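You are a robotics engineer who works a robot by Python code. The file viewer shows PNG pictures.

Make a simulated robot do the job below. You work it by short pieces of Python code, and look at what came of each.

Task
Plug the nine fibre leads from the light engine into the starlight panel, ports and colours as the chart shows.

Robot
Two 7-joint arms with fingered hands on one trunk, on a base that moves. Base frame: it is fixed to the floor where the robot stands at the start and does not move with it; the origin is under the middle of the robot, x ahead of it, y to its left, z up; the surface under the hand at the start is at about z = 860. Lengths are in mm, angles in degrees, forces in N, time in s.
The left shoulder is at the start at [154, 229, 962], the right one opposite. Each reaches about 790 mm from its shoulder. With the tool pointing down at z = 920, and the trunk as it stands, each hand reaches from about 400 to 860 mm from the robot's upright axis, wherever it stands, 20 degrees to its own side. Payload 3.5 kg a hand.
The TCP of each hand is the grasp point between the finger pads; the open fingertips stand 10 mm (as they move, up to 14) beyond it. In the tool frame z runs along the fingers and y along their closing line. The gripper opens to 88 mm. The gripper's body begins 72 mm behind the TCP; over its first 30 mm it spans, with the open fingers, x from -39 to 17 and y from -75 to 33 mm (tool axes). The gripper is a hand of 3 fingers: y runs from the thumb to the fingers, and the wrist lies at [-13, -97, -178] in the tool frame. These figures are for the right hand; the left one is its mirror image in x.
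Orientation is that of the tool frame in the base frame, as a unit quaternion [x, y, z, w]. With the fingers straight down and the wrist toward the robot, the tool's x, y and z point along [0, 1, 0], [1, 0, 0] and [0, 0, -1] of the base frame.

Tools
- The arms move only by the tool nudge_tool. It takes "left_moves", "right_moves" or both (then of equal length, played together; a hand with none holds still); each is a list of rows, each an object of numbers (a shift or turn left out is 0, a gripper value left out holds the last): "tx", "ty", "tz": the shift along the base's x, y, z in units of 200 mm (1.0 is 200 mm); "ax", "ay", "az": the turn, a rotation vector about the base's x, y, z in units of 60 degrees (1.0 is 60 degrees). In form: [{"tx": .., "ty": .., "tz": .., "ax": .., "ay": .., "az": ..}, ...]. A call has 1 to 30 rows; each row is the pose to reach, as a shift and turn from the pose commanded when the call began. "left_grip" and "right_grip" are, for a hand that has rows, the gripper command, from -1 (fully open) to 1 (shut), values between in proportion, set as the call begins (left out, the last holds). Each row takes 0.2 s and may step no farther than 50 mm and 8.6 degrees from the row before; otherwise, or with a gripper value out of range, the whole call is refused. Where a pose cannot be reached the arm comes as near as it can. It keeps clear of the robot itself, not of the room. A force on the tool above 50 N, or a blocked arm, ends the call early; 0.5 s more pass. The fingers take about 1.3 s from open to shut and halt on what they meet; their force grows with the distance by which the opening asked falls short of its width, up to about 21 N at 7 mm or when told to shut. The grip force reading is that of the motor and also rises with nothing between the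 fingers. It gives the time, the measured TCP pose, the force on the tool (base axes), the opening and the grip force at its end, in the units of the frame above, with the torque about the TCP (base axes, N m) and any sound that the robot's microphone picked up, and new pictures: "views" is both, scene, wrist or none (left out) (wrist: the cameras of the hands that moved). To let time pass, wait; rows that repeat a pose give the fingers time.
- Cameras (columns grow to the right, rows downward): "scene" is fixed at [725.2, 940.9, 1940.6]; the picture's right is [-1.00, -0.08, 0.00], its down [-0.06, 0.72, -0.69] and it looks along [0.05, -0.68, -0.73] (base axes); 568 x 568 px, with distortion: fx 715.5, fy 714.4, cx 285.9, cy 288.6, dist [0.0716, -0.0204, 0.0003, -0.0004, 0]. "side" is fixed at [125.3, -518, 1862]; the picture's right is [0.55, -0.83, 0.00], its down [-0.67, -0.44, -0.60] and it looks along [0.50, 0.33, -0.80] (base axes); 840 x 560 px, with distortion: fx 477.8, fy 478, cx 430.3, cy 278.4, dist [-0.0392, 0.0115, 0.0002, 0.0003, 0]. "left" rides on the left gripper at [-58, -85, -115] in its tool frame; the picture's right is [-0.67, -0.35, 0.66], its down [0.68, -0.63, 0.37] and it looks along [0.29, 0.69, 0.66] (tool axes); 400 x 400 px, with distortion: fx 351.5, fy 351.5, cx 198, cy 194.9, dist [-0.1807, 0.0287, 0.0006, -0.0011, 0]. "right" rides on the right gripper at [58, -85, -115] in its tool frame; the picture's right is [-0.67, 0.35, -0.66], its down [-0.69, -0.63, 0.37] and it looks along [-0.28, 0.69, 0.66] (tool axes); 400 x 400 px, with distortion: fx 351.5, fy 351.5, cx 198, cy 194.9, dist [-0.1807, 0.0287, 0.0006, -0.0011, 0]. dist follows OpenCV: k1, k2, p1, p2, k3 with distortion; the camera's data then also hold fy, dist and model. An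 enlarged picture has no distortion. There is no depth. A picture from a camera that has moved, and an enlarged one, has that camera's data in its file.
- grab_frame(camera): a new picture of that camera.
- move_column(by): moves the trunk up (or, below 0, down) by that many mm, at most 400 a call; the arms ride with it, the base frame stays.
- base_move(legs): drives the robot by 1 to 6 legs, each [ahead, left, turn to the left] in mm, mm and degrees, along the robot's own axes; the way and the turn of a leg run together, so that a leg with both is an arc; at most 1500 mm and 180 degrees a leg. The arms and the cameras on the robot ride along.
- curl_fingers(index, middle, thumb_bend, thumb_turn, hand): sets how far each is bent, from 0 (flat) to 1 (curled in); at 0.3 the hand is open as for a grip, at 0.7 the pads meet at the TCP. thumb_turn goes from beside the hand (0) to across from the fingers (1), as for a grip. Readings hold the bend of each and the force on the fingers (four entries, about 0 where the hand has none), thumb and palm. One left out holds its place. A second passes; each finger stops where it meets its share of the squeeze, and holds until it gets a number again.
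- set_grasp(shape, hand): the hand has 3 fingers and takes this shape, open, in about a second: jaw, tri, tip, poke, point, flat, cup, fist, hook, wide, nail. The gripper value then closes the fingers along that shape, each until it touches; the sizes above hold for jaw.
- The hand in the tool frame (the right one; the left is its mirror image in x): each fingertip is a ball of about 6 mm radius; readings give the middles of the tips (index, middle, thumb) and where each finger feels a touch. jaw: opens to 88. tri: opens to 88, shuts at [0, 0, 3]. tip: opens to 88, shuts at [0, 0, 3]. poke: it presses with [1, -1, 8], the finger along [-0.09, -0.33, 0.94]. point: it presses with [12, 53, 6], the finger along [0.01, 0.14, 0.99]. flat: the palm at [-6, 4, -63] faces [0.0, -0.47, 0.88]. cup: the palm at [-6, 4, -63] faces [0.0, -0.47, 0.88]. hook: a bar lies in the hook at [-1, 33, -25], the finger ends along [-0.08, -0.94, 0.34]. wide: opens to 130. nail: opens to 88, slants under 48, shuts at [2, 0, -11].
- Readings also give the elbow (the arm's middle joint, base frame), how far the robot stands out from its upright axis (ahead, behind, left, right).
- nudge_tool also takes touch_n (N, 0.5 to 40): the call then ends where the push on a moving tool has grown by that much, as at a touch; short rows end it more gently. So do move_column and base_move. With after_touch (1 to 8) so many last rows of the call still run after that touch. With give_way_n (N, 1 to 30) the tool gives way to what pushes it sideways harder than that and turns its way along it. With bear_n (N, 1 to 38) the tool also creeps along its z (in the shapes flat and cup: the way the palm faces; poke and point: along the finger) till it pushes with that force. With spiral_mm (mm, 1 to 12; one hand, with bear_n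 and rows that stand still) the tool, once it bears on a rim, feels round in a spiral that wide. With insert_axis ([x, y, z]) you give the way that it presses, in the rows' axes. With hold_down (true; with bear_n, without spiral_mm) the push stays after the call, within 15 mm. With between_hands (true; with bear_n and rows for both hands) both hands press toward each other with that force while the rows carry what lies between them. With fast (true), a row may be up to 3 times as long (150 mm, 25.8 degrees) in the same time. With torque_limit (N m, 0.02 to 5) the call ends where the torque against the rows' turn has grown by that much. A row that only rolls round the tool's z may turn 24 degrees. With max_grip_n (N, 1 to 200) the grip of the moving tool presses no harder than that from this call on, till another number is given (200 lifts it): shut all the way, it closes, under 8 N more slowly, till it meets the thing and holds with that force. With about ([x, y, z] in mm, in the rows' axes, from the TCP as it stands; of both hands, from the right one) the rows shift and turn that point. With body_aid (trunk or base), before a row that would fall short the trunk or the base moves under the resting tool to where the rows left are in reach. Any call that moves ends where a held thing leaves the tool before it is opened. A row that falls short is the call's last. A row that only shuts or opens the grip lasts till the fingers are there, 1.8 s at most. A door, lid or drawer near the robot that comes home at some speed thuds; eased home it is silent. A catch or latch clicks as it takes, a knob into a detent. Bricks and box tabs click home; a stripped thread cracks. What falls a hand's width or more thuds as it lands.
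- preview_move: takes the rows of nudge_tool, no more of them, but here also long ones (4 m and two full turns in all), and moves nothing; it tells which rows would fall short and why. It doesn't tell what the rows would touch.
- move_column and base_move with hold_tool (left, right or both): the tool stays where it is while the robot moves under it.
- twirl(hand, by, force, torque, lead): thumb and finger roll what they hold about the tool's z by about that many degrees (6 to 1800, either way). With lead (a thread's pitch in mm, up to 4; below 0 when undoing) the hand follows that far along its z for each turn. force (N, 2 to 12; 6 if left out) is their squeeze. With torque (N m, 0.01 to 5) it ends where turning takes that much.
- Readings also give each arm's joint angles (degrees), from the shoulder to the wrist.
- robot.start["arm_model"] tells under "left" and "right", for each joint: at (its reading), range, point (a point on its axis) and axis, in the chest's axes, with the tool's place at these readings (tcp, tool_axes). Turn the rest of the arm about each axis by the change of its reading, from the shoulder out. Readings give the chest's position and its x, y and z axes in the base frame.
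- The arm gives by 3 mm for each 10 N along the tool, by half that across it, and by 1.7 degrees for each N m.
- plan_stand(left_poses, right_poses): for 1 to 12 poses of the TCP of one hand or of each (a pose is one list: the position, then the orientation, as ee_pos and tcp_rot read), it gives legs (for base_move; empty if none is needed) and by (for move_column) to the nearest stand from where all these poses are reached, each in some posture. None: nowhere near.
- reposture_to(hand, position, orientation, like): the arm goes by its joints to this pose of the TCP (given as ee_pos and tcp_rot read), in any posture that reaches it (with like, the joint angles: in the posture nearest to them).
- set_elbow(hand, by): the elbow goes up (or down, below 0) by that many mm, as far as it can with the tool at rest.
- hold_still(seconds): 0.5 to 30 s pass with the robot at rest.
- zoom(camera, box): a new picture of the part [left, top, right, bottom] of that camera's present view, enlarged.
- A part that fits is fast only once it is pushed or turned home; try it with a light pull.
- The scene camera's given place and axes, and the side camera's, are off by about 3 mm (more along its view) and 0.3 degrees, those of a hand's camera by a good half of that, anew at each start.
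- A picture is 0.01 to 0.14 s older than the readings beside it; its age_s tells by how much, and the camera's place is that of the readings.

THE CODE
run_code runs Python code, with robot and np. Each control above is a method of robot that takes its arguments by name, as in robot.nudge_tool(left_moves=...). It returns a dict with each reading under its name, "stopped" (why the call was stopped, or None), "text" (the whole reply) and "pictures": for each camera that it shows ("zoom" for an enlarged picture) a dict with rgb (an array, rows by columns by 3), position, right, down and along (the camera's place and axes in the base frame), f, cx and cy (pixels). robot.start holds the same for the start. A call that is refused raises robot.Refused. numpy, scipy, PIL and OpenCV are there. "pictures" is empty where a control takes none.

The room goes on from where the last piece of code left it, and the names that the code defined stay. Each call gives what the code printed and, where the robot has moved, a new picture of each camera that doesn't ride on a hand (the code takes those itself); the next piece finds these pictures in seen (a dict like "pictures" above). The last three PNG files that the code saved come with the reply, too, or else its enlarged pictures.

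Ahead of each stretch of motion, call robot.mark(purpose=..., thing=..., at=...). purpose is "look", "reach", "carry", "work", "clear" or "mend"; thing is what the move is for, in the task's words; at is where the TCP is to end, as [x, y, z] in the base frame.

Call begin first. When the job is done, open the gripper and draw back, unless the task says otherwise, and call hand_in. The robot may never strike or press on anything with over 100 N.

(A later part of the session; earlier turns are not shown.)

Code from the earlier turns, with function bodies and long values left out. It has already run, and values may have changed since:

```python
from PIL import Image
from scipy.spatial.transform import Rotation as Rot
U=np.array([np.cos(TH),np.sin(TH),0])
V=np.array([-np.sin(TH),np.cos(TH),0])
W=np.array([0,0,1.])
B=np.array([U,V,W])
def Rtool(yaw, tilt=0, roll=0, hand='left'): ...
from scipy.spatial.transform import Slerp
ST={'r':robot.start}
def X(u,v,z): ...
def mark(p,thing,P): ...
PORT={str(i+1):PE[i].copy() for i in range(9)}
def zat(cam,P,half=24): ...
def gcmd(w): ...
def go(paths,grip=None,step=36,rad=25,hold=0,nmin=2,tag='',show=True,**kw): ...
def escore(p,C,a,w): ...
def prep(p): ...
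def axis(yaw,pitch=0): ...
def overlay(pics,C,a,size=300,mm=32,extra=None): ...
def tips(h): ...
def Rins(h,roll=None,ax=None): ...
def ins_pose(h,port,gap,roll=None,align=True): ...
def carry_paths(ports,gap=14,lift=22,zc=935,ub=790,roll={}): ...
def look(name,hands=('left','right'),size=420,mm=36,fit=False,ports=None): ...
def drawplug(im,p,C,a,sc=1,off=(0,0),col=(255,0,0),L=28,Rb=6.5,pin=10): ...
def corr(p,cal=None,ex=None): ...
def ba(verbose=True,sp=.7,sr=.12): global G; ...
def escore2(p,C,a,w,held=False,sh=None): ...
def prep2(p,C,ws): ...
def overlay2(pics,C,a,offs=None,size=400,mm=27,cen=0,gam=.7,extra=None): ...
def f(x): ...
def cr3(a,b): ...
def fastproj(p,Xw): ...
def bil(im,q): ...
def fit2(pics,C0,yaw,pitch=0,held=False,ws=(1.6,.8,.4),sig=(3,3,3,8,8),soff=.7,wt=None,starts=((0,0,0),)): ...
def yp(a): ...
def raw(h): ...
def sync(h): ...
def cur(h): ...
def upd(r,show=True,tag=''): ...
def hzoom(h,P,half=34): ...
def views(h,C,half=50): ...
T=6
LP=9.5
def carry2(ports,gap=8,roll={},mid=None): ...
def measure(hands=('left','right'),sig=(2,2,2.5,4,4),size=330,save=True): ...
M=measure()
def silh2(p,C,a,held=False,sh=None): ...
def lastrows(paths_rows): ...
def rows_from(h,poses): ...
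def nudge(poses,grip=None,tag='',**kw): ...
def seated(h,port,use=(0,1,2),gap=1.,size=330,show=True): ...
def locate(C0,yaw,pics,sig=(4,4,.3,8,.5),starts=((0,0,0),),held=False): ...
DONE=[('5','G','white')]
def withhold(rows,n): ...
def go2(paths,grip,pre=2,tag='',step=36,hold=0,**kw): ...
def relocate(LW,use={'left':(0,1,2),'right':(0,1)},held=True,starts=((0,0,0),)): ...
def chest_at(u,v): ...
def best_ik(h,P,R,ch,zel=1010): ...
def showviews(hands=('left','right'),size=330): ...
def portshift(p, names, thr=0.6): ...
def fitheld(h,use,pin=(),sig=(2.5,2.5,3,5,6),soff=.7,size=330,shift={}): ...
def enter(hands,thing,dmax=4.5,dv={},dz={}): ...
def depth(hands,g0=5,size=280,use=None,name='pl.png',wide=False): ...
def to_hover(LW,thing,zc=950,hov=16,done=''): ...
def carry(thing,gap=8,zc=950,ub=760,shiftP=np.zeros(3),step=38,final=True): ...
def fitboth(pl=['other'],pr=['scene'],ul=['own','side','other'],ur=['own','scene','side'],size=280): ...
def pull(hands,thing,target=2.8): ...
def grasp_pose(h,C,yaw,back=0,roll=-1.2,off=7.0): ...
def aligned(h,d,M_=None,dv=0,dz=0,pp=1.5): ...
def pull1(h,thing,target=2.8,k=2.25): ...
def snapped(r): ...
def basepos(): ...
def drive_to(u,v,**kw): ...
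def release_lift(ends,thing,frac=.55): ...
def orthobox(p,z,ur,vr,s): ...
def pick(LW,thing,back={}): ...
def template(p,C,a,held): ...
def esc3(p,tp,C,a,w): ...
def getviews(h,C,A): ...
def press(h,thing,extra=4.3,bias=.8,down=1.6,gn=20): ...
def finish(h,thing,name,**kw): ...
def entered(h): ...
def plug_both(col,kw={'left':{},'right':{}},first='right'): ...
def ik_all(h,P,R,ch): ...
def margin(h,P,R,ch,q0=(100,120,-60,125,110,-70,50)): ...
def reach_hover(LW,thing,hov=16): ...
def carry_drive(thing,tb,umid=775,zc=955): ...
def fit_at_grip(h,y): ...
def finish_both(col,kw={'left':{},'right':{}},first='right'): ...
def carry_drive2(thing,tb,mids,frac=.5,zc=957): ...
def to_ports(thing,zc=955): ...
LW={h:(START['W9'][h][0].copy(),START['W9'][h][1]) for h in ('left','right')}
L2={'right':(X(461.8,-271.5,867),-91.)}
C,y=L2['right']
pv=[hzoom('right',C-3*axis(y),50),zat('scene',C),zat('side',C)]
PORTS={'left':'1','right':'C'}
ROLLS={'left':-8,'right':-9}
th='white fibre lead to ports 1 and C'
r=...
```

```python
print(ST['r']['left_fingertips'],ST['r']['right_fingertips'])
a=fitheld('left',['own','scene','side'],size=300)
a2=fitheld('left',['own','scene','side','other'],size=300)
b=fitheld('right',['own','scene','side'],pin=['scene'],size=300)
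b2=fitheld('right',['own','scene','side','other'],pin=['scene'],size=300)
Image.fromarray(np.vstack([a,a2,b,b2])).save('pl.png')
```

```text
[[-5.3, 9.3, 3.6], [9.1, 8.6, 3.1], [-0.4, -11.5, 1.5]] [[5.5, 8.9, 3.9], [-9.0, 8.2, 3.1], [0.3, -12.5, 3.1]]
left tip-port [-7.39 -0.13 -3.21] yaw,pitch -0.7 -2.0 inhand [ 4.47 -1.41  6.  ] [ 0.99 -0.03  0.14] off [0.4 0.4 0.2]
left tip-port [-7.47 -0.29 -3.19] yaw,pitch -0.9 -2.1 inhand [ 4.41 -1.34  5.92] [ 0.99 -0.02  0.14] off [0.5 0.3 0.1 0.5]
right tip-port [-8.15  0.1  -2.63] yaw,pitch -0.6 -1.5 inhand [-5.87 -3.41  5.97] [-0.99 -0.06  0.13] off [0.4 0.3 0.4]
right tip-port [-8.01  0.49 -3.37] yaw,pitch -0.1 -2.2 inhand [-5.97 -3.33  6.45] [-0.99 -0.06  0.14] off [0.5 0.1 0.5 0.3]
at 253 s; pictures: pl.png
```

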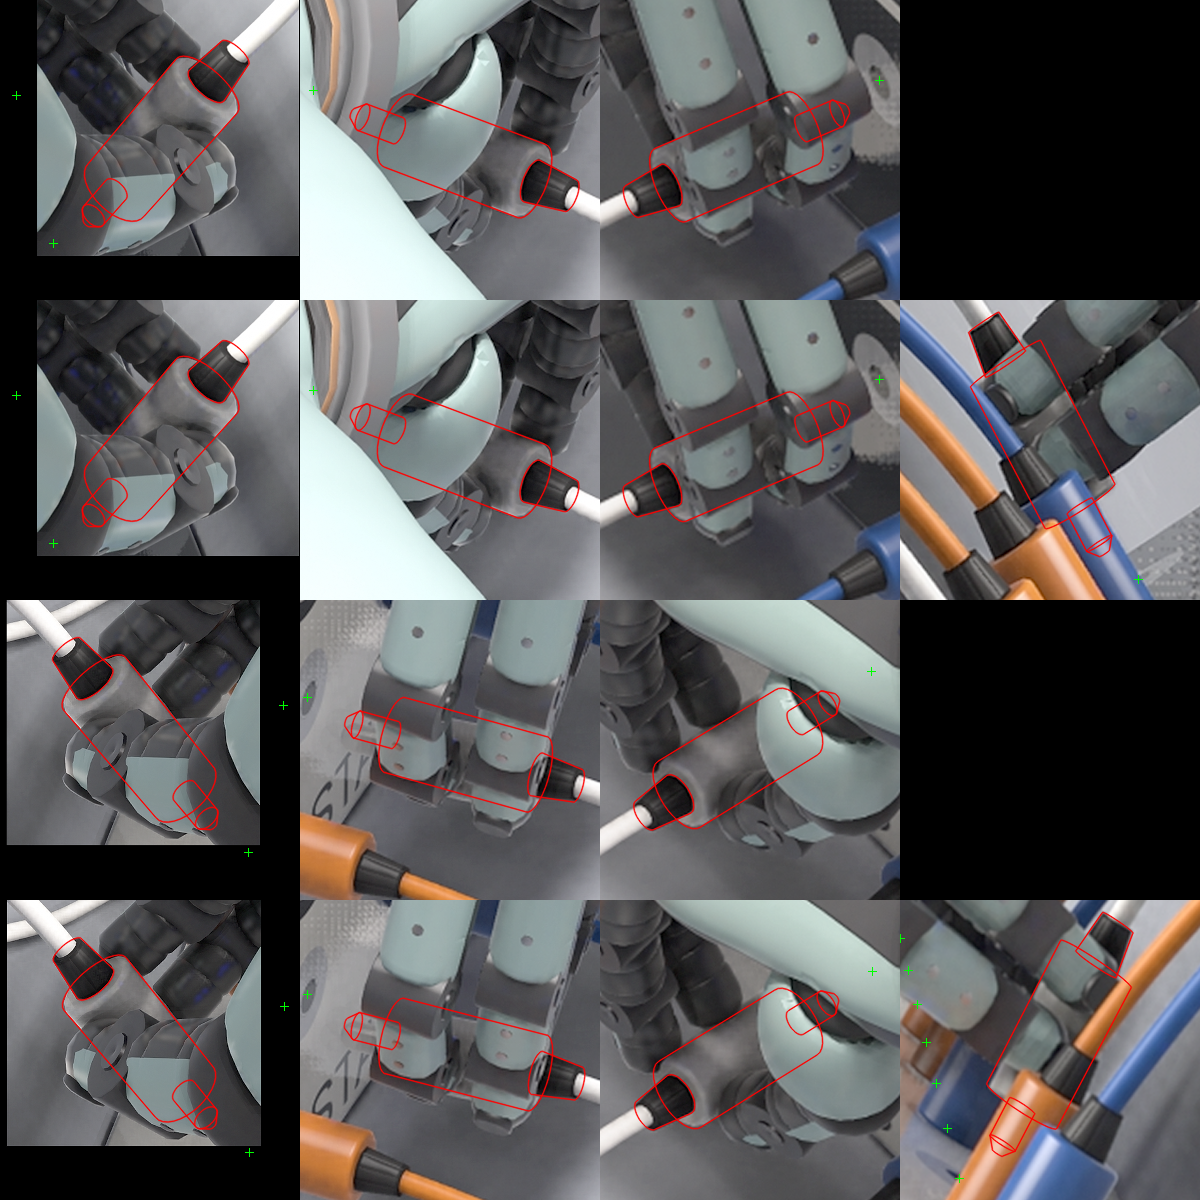

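```python
C,A=M['right'];M['right']=(C+.3*W-.15*V,A)
USE={'left':['own','scene','side'],'right':['own','scene','side']}
def enter(hands,thing,dmax=4.5,dv={},dz={},gn=8.5):
    poses={}
    for h in hands:
        C,A=M[h];g=(C+A*(14+LP)-PORT[PORTS[h]])@U
        ds=[min(-3.5,g*.6),-2,0,2,dmax-1,dmax,dmax,dmax]
        poses[h]=[aligned(h,d,dv=dv.get(h,0),dz=dz.get(h,0)) for d in ds]
        P,R=cur(h);p0,r0=poses[h][0];poses[h][0]=(p0*.75+P*.25,Slerp([0,1],Rot.from_matrix([R,r0]))(.7).as_matrix())
    mark('work',thing,poses[hands[0]][-1][0])
    r=nudge(poses,touch_n=5,max_grip_n=gn,tag='enter');return r
r=enter(['left','right'],'white fibre lead into ports 1 and C',dmax=5,dz={'left':-.2,'right':-.2})
depth(['left','right'],6,size=300,name='pe.png',wide=True)
print(entered('left'),entered('right'),B@np.array(r['left_elbow']),B@np.array(r['right_elbow']),r['left_fingertips'],r['right_fingertips'])
```

```text
[enter] t=255.2 stopped=None
   l uvz [843.03 496.33 910.  ] F [-3.53 -0.25 -0.3 ] w 8.4 gf 8.4 ff [6.0, 2.7, 0.1, 0.1, 8.1, 0.0]
   r uvz [843.99 -27.86 910.4 ] F [-3.79  0.72 -0.4 ] w 7.7 gf 8.5 ff [5.7, 2.9, 0.0, 0.0, 8.2, 0.1]
    meanF left [-4.44 -1.02 -0.63]
    meanF right [-3.8   0.48  0.54]
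left 1 shoulder [-6.62 -0.07 -0.46] rear [-34.61  -0.09   0.52] yaw,pitch 0.0 -2.0 [0.3 0.3 0.2]
right C shoulder [-6.67 -0.82 -0.61] rear [-34.63   0.36  -1.72] yaw,pitch -2.4 2.3 [0.1 0.2 0.3]
True True [561.83 683.04 975.1 ] [ 569.36 -205.69  969.6 ] [[-4.6, 9.9, 3.6], [8.2, 9.5, 4.0], [-0.4, -11.5, 1.5]] [[5.5, 8.9, 3.9], [-9.0, 8.2, 3.1], [1.7, -12.3, 1.2]]
at 255 s; pictures: scene, side, pe.png
```

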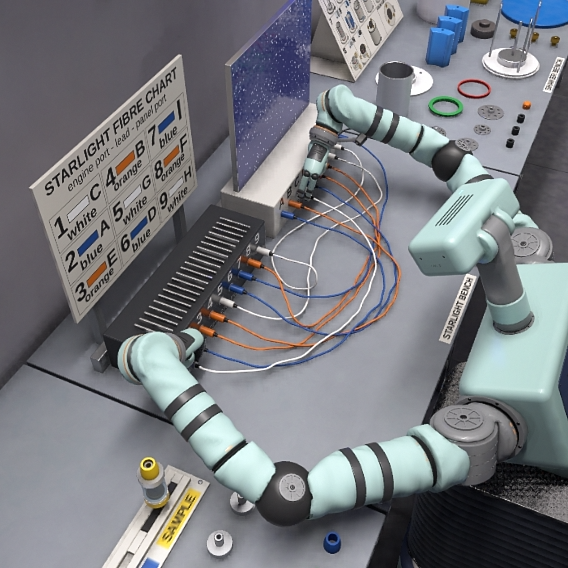

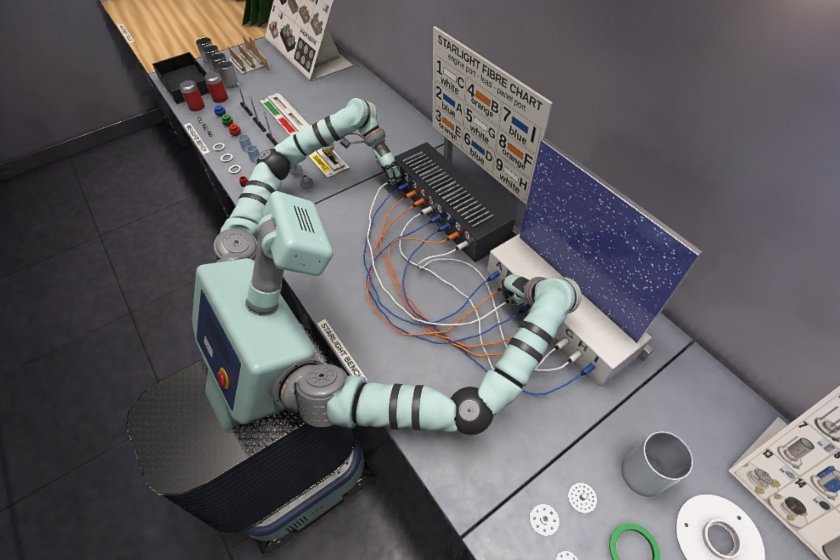

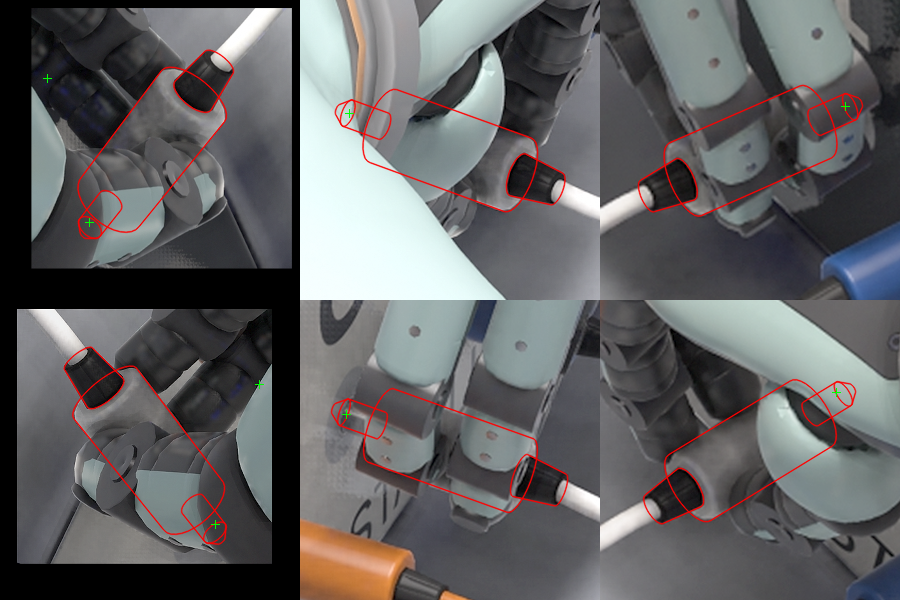

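```python
ok=finish_both('white',kw={'left':{'gn':18},'right':{'gn':18}});print(ok)
```

```text
[press] t=257.4 stopped=None
   r uvz [856.64 -26.56 912.6 ] F [-4.81 -1.69  2.9 ] w 6.5 gf 18.6 ff [11.9, 4.9, 0.0, 0.0, 16.6, 0.0]
    meanF right [-7.37 -1.12  3.03]
     heard snap
    tips [[4.7, 8.5, 2.7], [-8.0, 7.4, 3.6], [3.8, -10.7, 2.2]]
[pull] t=258.9 stopped=None
   r uvz [851.05 -28.75 911.7 ] F [-0.66 -1.95  1.7 ] w 6.8 gf 4.8 ff [6.0, 2.9, 0.0, 0.0, 9.8, 0.0]
    meanF right [ 1.41 -1.79  1.99]
right C shoulder [-0.26 -0.84 -0.75] rear [-28.18  -1.29  -2.87] yaw,pitch 0.9 4.4 [0.5 0.3 0.5]
left 1 shoulder [-5.82 -0.07 -0.67] rear [-33.81   0.24   0.03] yaw,pitch -0.6 -1.4 [0.3 0.4 0.3]
[press] t=260.9 stopped=None
   l uvz [852.55 494.55 909.9 ] F [-12.7   -2.29   1.3 ] w 7.2 gf 18.0 ff [13.8, 6.2, 0.1, 0.0, 18.2, 0.1]
    meanF left [-11.91  -2.18   0.96]
     heard snap
    tips [[-1.2, 9.4, 3.1], [9.0, 8.3, 3.5], [-1.4, -11.1, 1.7]]
[pull] t=262.0 stopped=None
   l uvz [850.79 497.84 910.  ] F [ 1.93  0.83 -0.4 ] w 6.4 gf 12.2 ff [6.6, 4.0, 0.0, 0.0, 11.3, 0.0]
    meanF left [ 1.49  1.02 -0.84]
left 1 shoulder [ 0.63  0.68 -0.87] rear [-27.33   2.18  -1.34] yaw,pitch -3.1 1.0 [1.3 0.8 0.5]
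True
at 262 s; pictures: scene, side, p1.png, pe.png, p2.png
```

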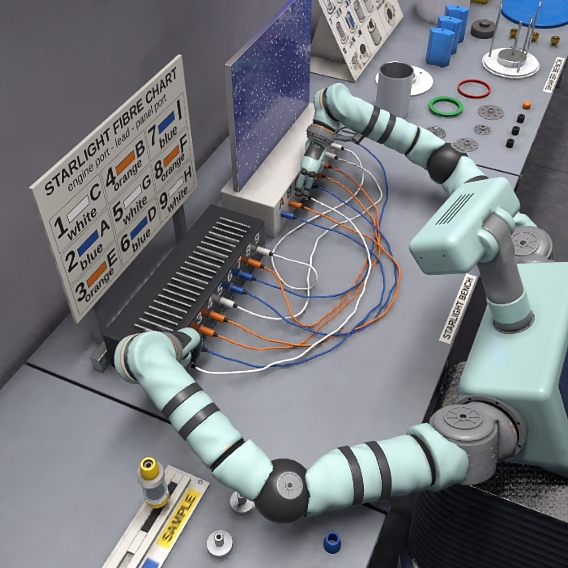

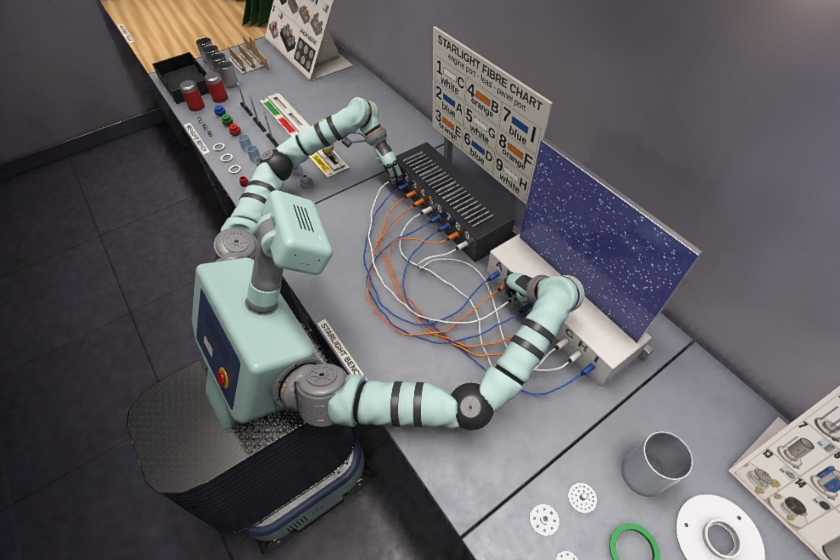

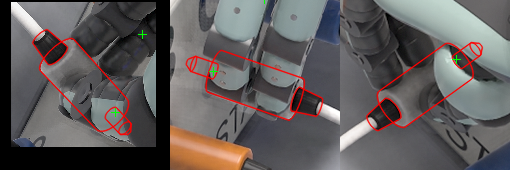

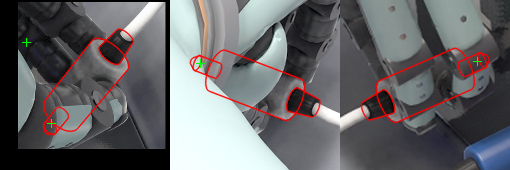

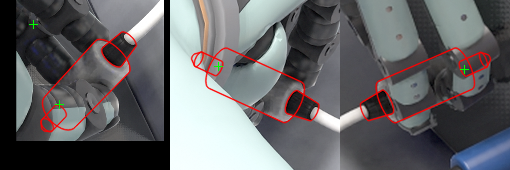

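```python
Fm={h:B@np.array(ST['r'][h+'_mean force']) for h in PORTS};print(Fm)
poses={}
for h in PORTS:
    if Fm[h][0]<2.3:
        P,R=cur(h);d=-1.1*U+.25*Fm[h][1]*V+.2*Fm[h][2]*W;poses[h]=[(P+f*d,R) for f in (.7,1,1,1)]
if poses:
    mark('work','white fibre lead in ports 1 and C: light pull',list(poses.values())[0][-1][0])
    r=nudge(poses,max_grip_n=12,tag='pull')
    print({h:B@np.array(r[h+'_mean force']) for h in PORTS})
depth(['left','right'],0,size=300,name='pe.png',wide=True)
```

```text
{'left': array([ 1.49,  1.02, -0.84]), 'right': array([-1.14, -0.82,  3.07])}
[pull] t=262.9 stopped=None
   l uvz [847.98 496.79 910.2 ] F [4.44 1.55 1.7 ] w 6.3 gf 11.7 ff [6.6, 4.0, 0.0, 0.0, 11.2, 0.1]
   r uvz [852.57 -27.97 913.2 ] F [0.91 0.13 2.3 ] w 6.8 gf 4.9 ff [3.0, 0.8, 0.0, 0.0, 3.9, 0.0]
    meanF left [3.   1.05 1.02]
    meanF right [ 1.13 -0.41  1.64]
{'left': array([3.  , 1.05, 1.02]), 'right': array([ 1.13, -0.41,  1.64])}
left 1 shoulder [ 0.23  0.45 -0.88] rear [-27.69   2.32  -1.81] yaw,pitch -3.8 1.9 [0.7 0.6 0.2]
right C shoulder [ 0.23 -0.63 -1.03] rear [-27.64  -0.12  -3.68] yaw,pitch -1.0 5.4 [0.7 0.3 0.5]
at 263 s; pictures: scene, side, pe.png
```

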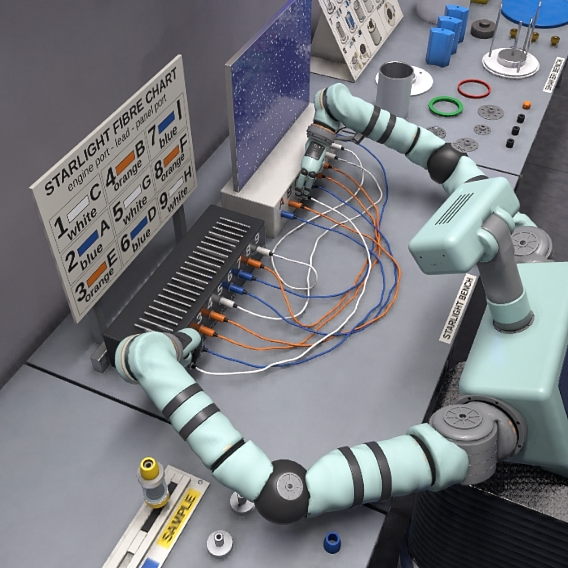

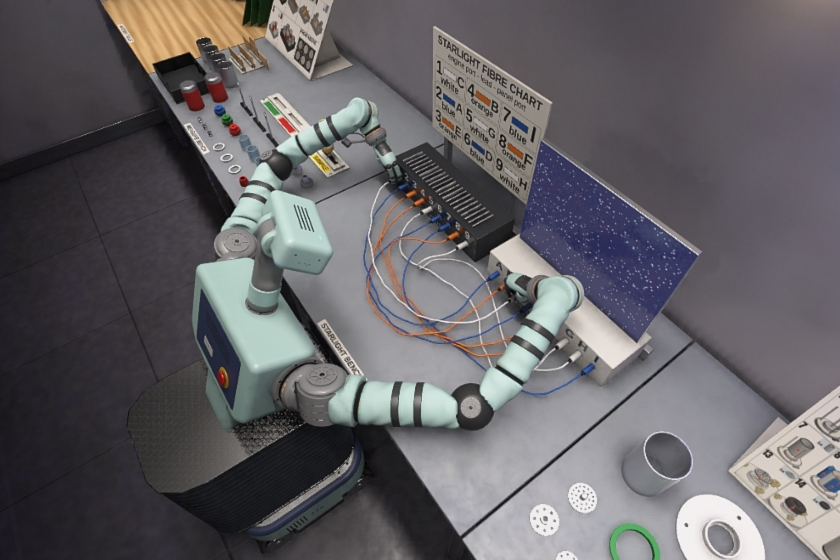

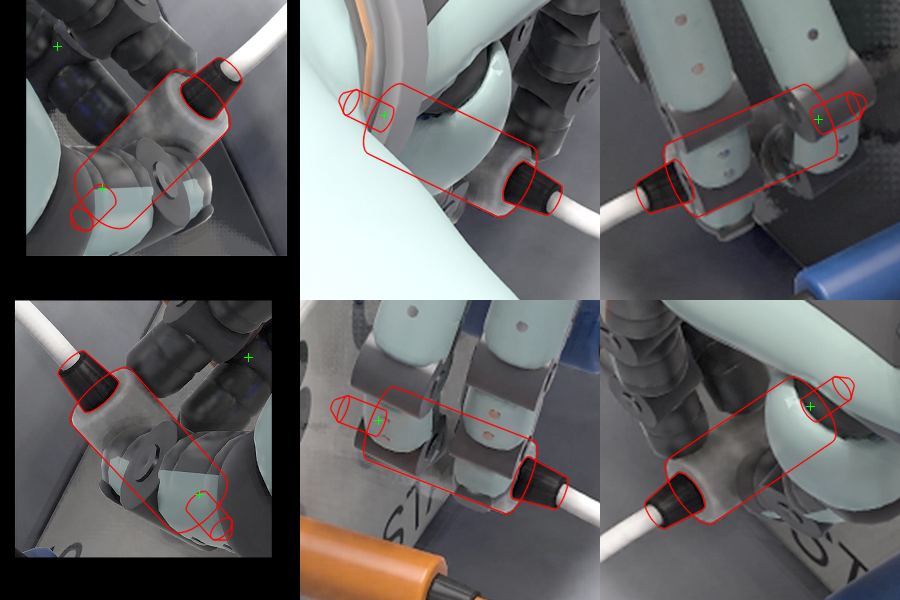

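```python
DONE.append(('1','C','white'))
ends={'left':(712,535,1000),'right':(712,-95,1000)}
p1={};R0={}
for h in ends:
    P,R=cur(h);R0[h]=R;p1[h]=[(P-28*R[:,2]-4*U,R,12),(P-58*R[:,2]-22*U,R)]
mark('clear','white fibre lead 1-C',p1['left'][-1][0])
r=go2(p1,gcmd(22),pre=2,tag='release',step=30)
if not r['stopped']:
    p2={h:[(X(*e),Slerp([0,1],Rot.from_matrix([R0[h],Rtool(0,T,-1.2,h)]))(.7).as_matrix())] for h,e in ends.items()}
    mark('clear','starlight panel and light engine',p2['left'][-1][0])
    r=go(p2,grip=-1.0,step=36,tag='draw back')
    print('elbows',B@np.array(r['left_elbow']),B@np.array(r['right_elbow']))
```

```text
[release] t=265.6 stopped=None
   l uvz [815.31 505.94 966.  ] F [-0.05  0.41 -0.1 ] w 19.4 gf 0.0 ff [0.1, 0.0, 0.0, 0.2, 0.0, 0.0]
   r uvz [817.79 -35.73 968.  ] F [-0.21 -0.29 -0.4 ] w 24.2 gf 0.1 ff [0.0, 0.1, 0.0, 0.0, 0.0, 0.0]
[draw back] t=268.5 stopped=None
   l uvz [ 712.78  533.83 1000.6 ] F [-0.64 -0.56 -0.3 ] w 80.5 gf 0.0 ff [0.1, 0.1, 0.0, 0.1, 0.0, 0.0]
   r uvz [ 713.08  -95.76 1001.4 ] F [ 0.64 -0.29  0.2 ] w 82.7 gf 0.0 ff [0.0, 0.2, 0.0, 0.0, 0.0, 0.0]
elbows [ 420.91  747.94 1041.3 ] [ 391.42 -277.17 1042.2 ]
at 269 s; pictures: scene, side
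```

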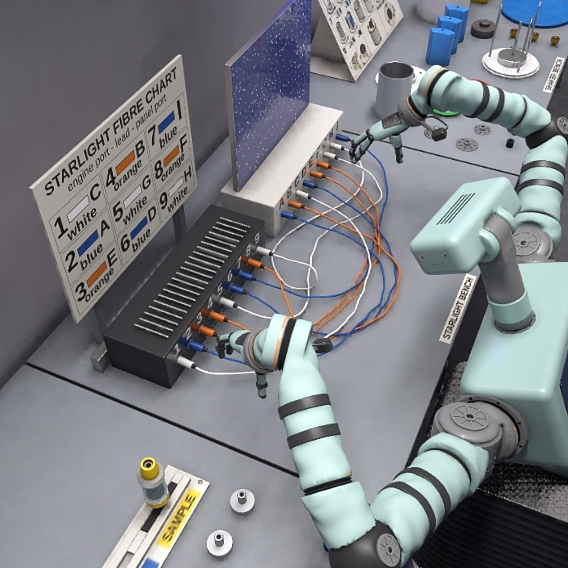

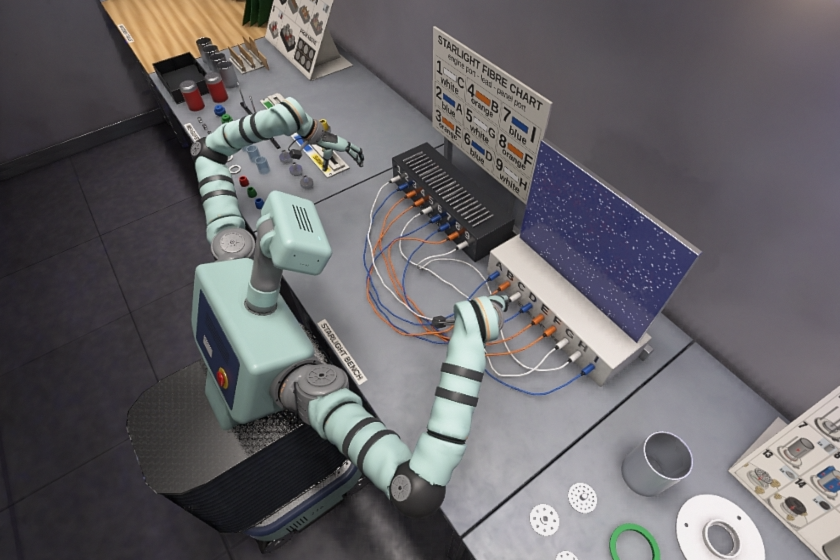

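```python
def sheet(names,cam,size=260):
    ims=[]
    for n in names:
        C=PORT[n]-14*U;p=zat(cam,C)
        ims.append(overlay2([p],C,U,None,size=size,mm=26))
    return ims
E=list('123456789');Pn=list('ABCDEFGHI')
def grid(ims,n=5):
    z=np.zeros_like(ims[0]);ims=ims+[z]*((-len(ims))%n)
    return np.vstack([np.hstack(ims[i:i+n]) for i in range(0,len(ims),n)])
Image.fromarray(np.vstack([grid(sheet(E,'side')),grid(sheet(E,'scene'))])).save('fe.png')
Image.fromarray(np.vstack([grid(sheet(Pn,'side')),grid(sheet(Pn,'scene'))])).save('fp.png')
```

```text
at 280 s; pictures: fe.png, fp.png
```

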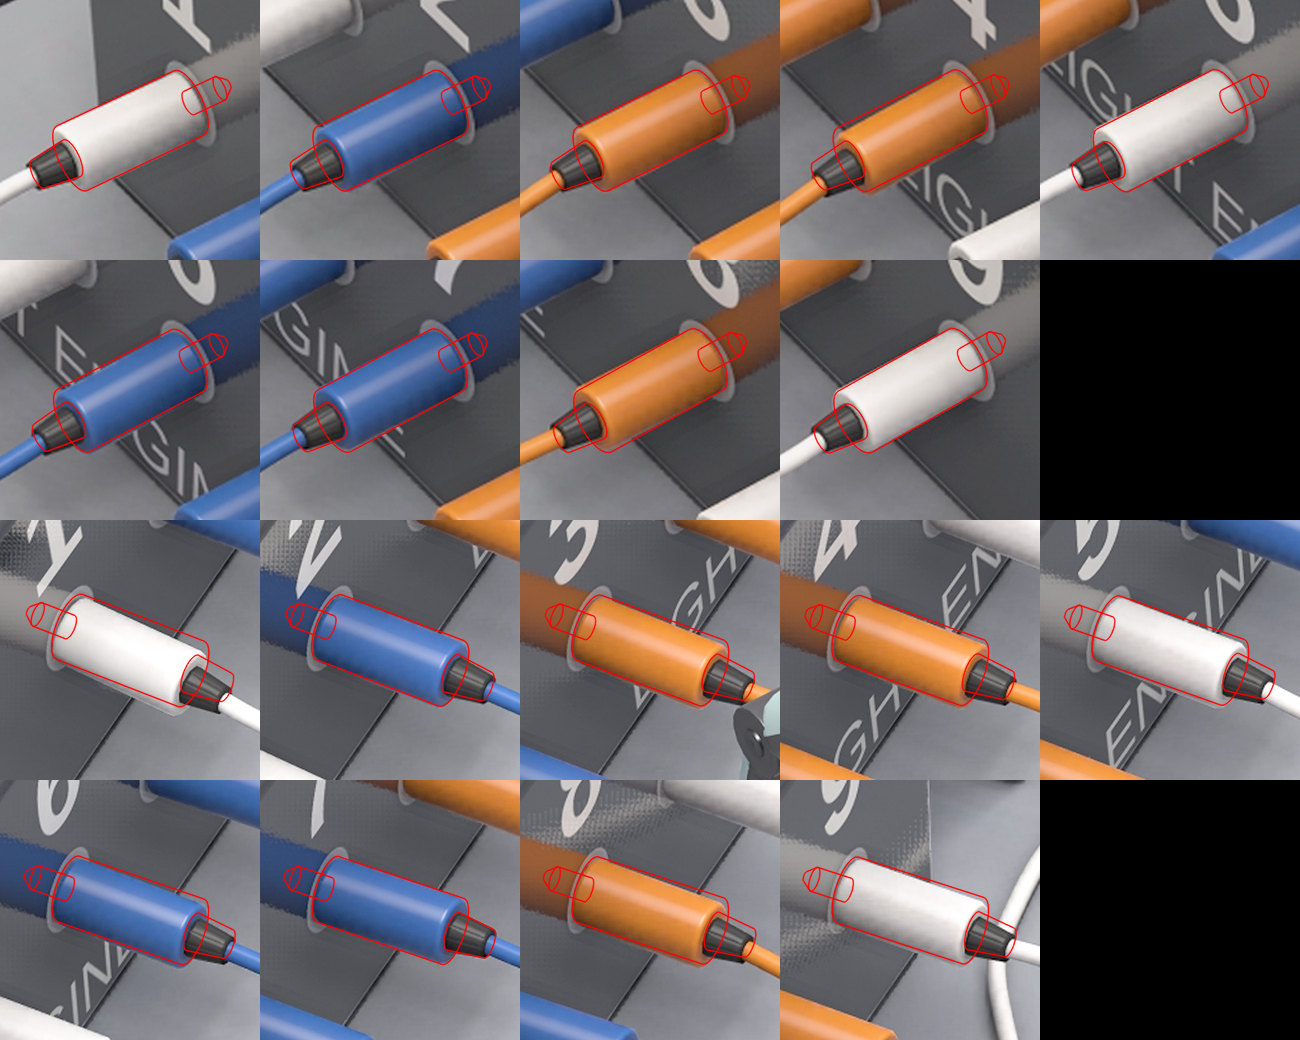

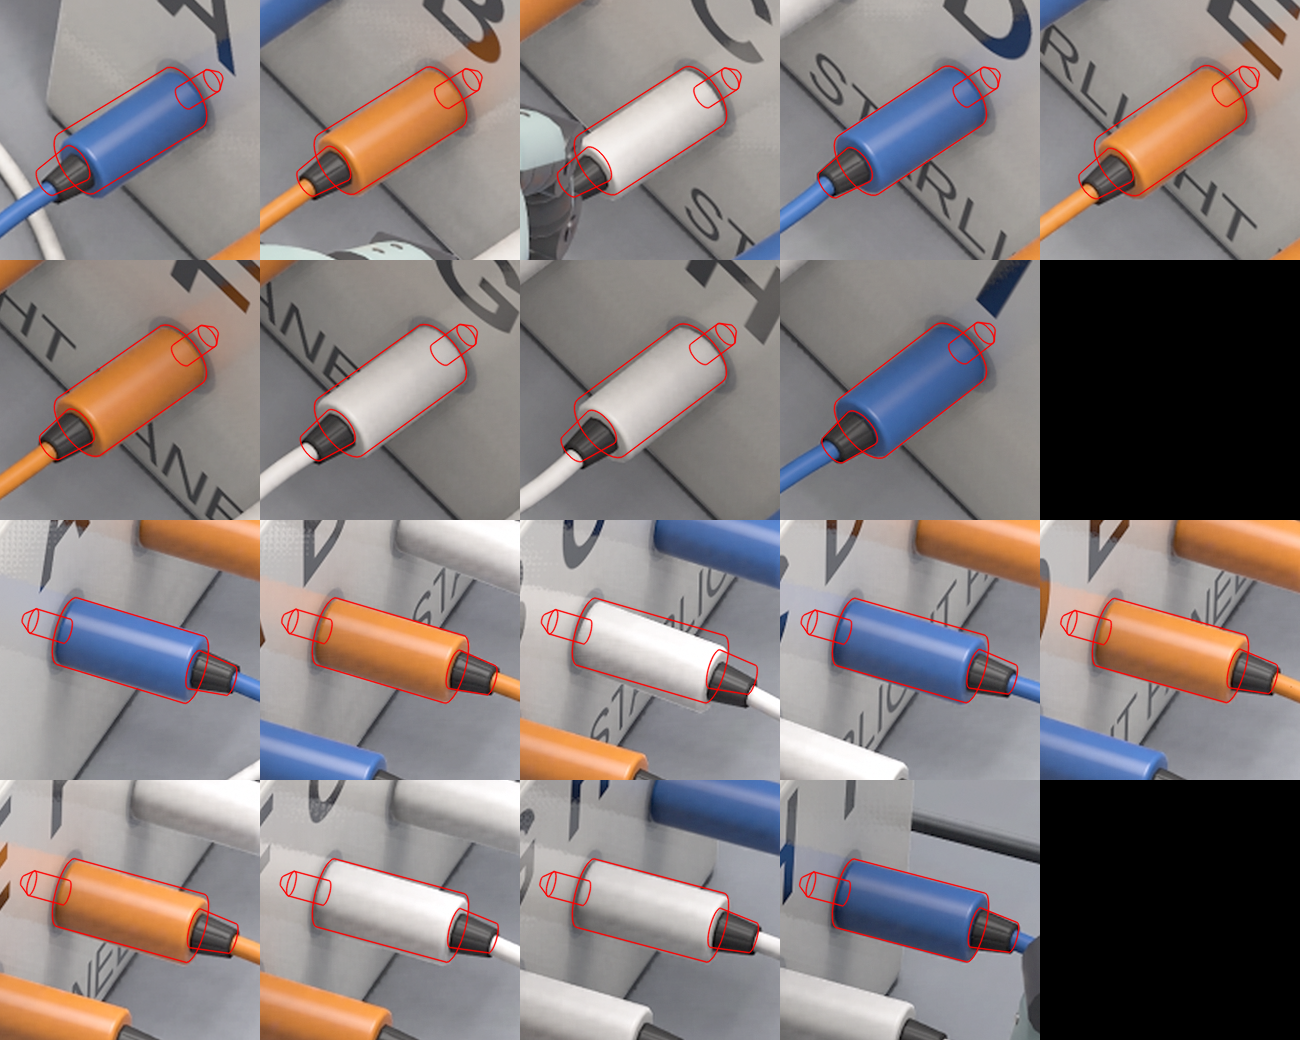

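```python
s0=robot.start['pictures'];out=[]
for cam in ('scene','side'):
    now=robot.grab_frame(camera=cam)['pictures'][cam]['rgb']
    if cam in s0:
        a=s0[cam]['rgb'];im=np.hstack([a,now]) if cam=='scene' else np.vstack([a,now])
        Image.fromarray(im).resize((int(im.shape[1]*1.5),int(im.shape[0]*1.5)),Image.LANCZOS).save(f'cmp_{cam}.png')
    else: print('no start',cam)
print(DONE)
```

```text
[('5', 'G', 'white'), ('9', 'H', 'white'), ('7', 'I', 'blue'), ('8', 'F', 'orange'), ('3', 'E', 'orange'), ('4', 'B', 'orange'), ('6', 'D', 'blue'), ('2', 'A', 'blue'), ('1', 'C', 'white')]
at 284 s; pictures: cmp_scene.png, cmp_side.png
```

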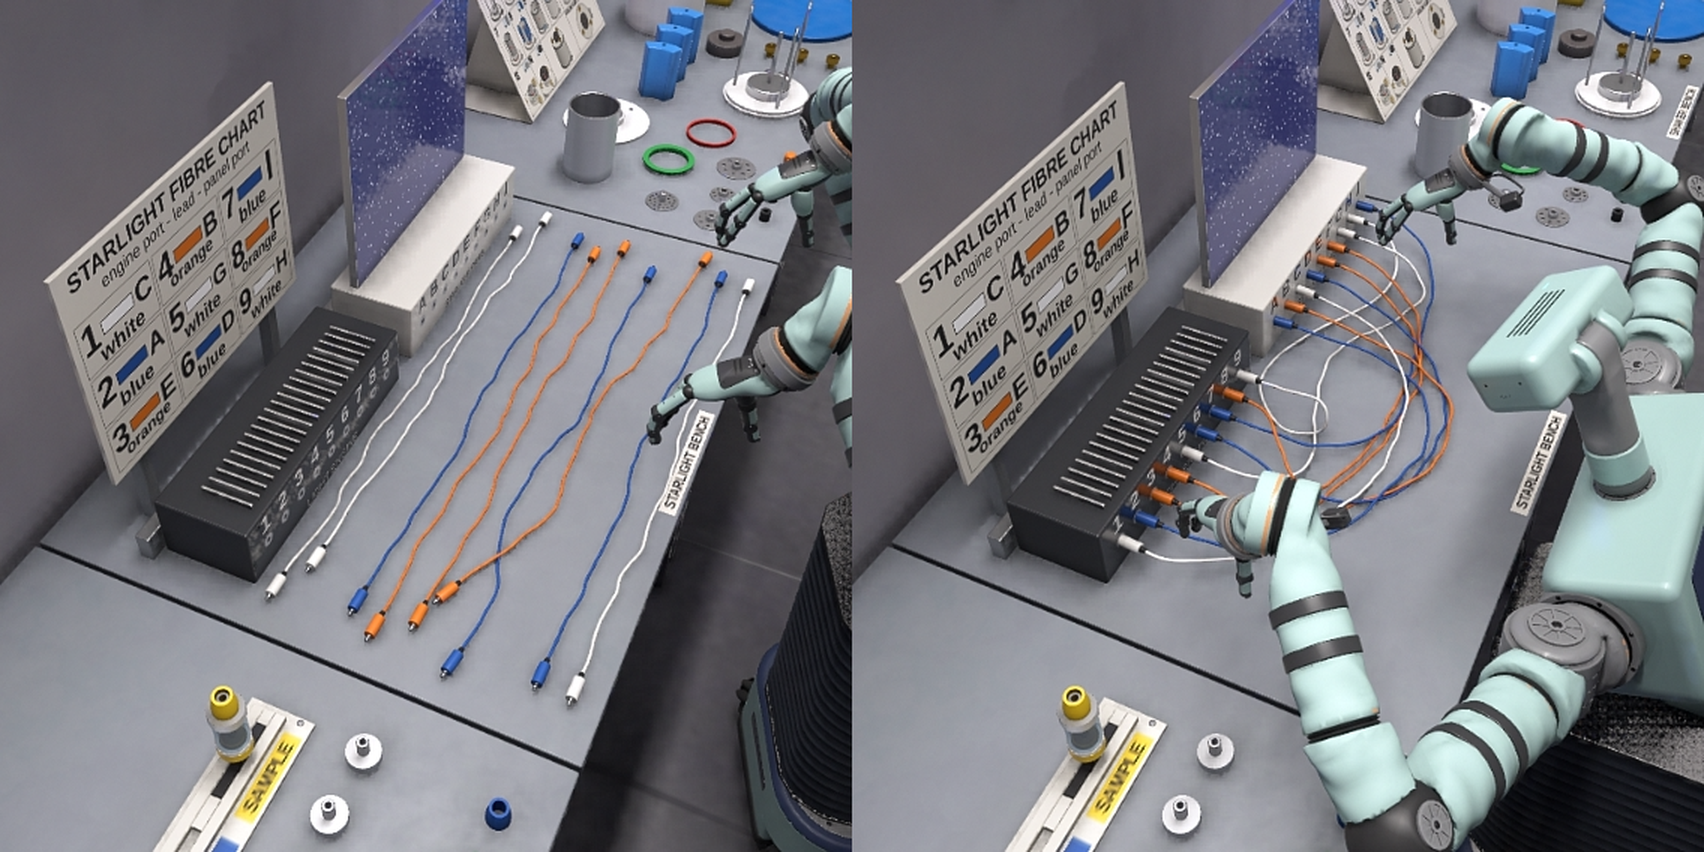

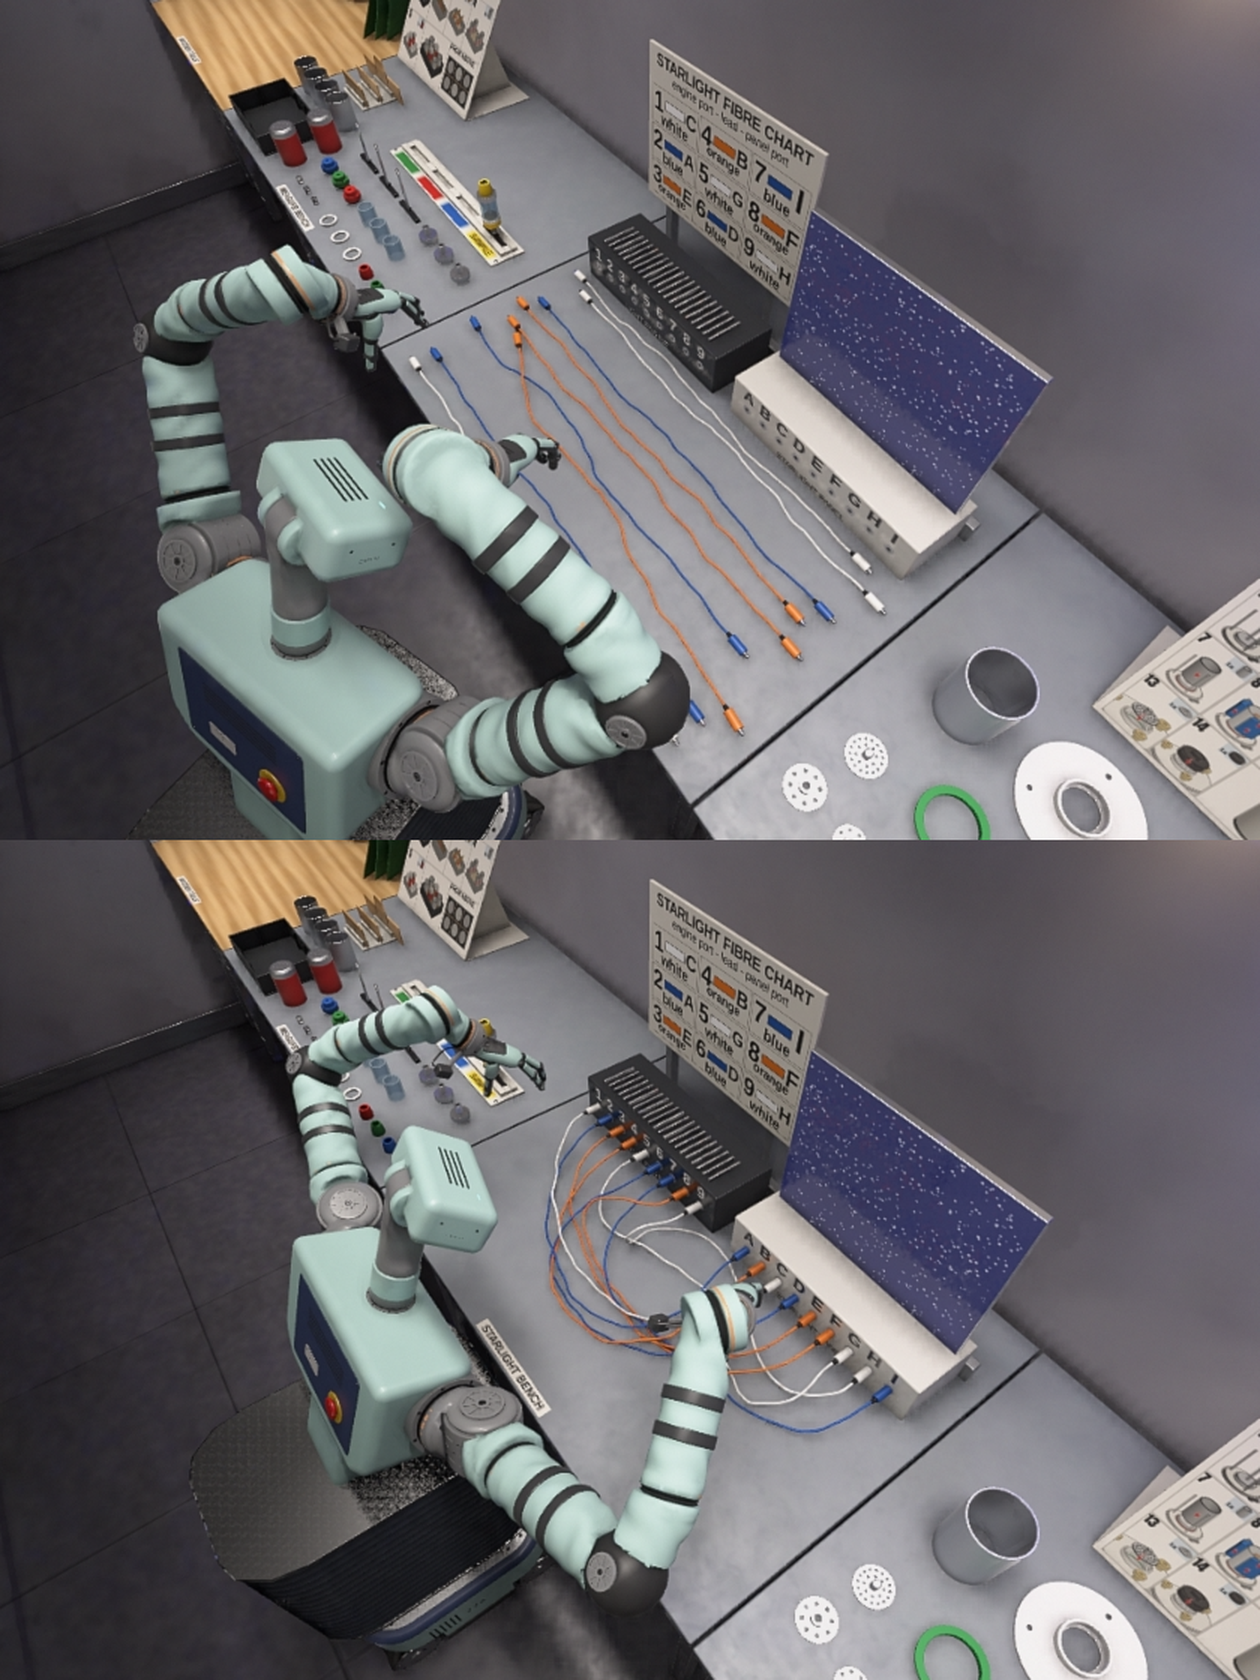

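Request:
hand_in()

```text
Handed in.
```

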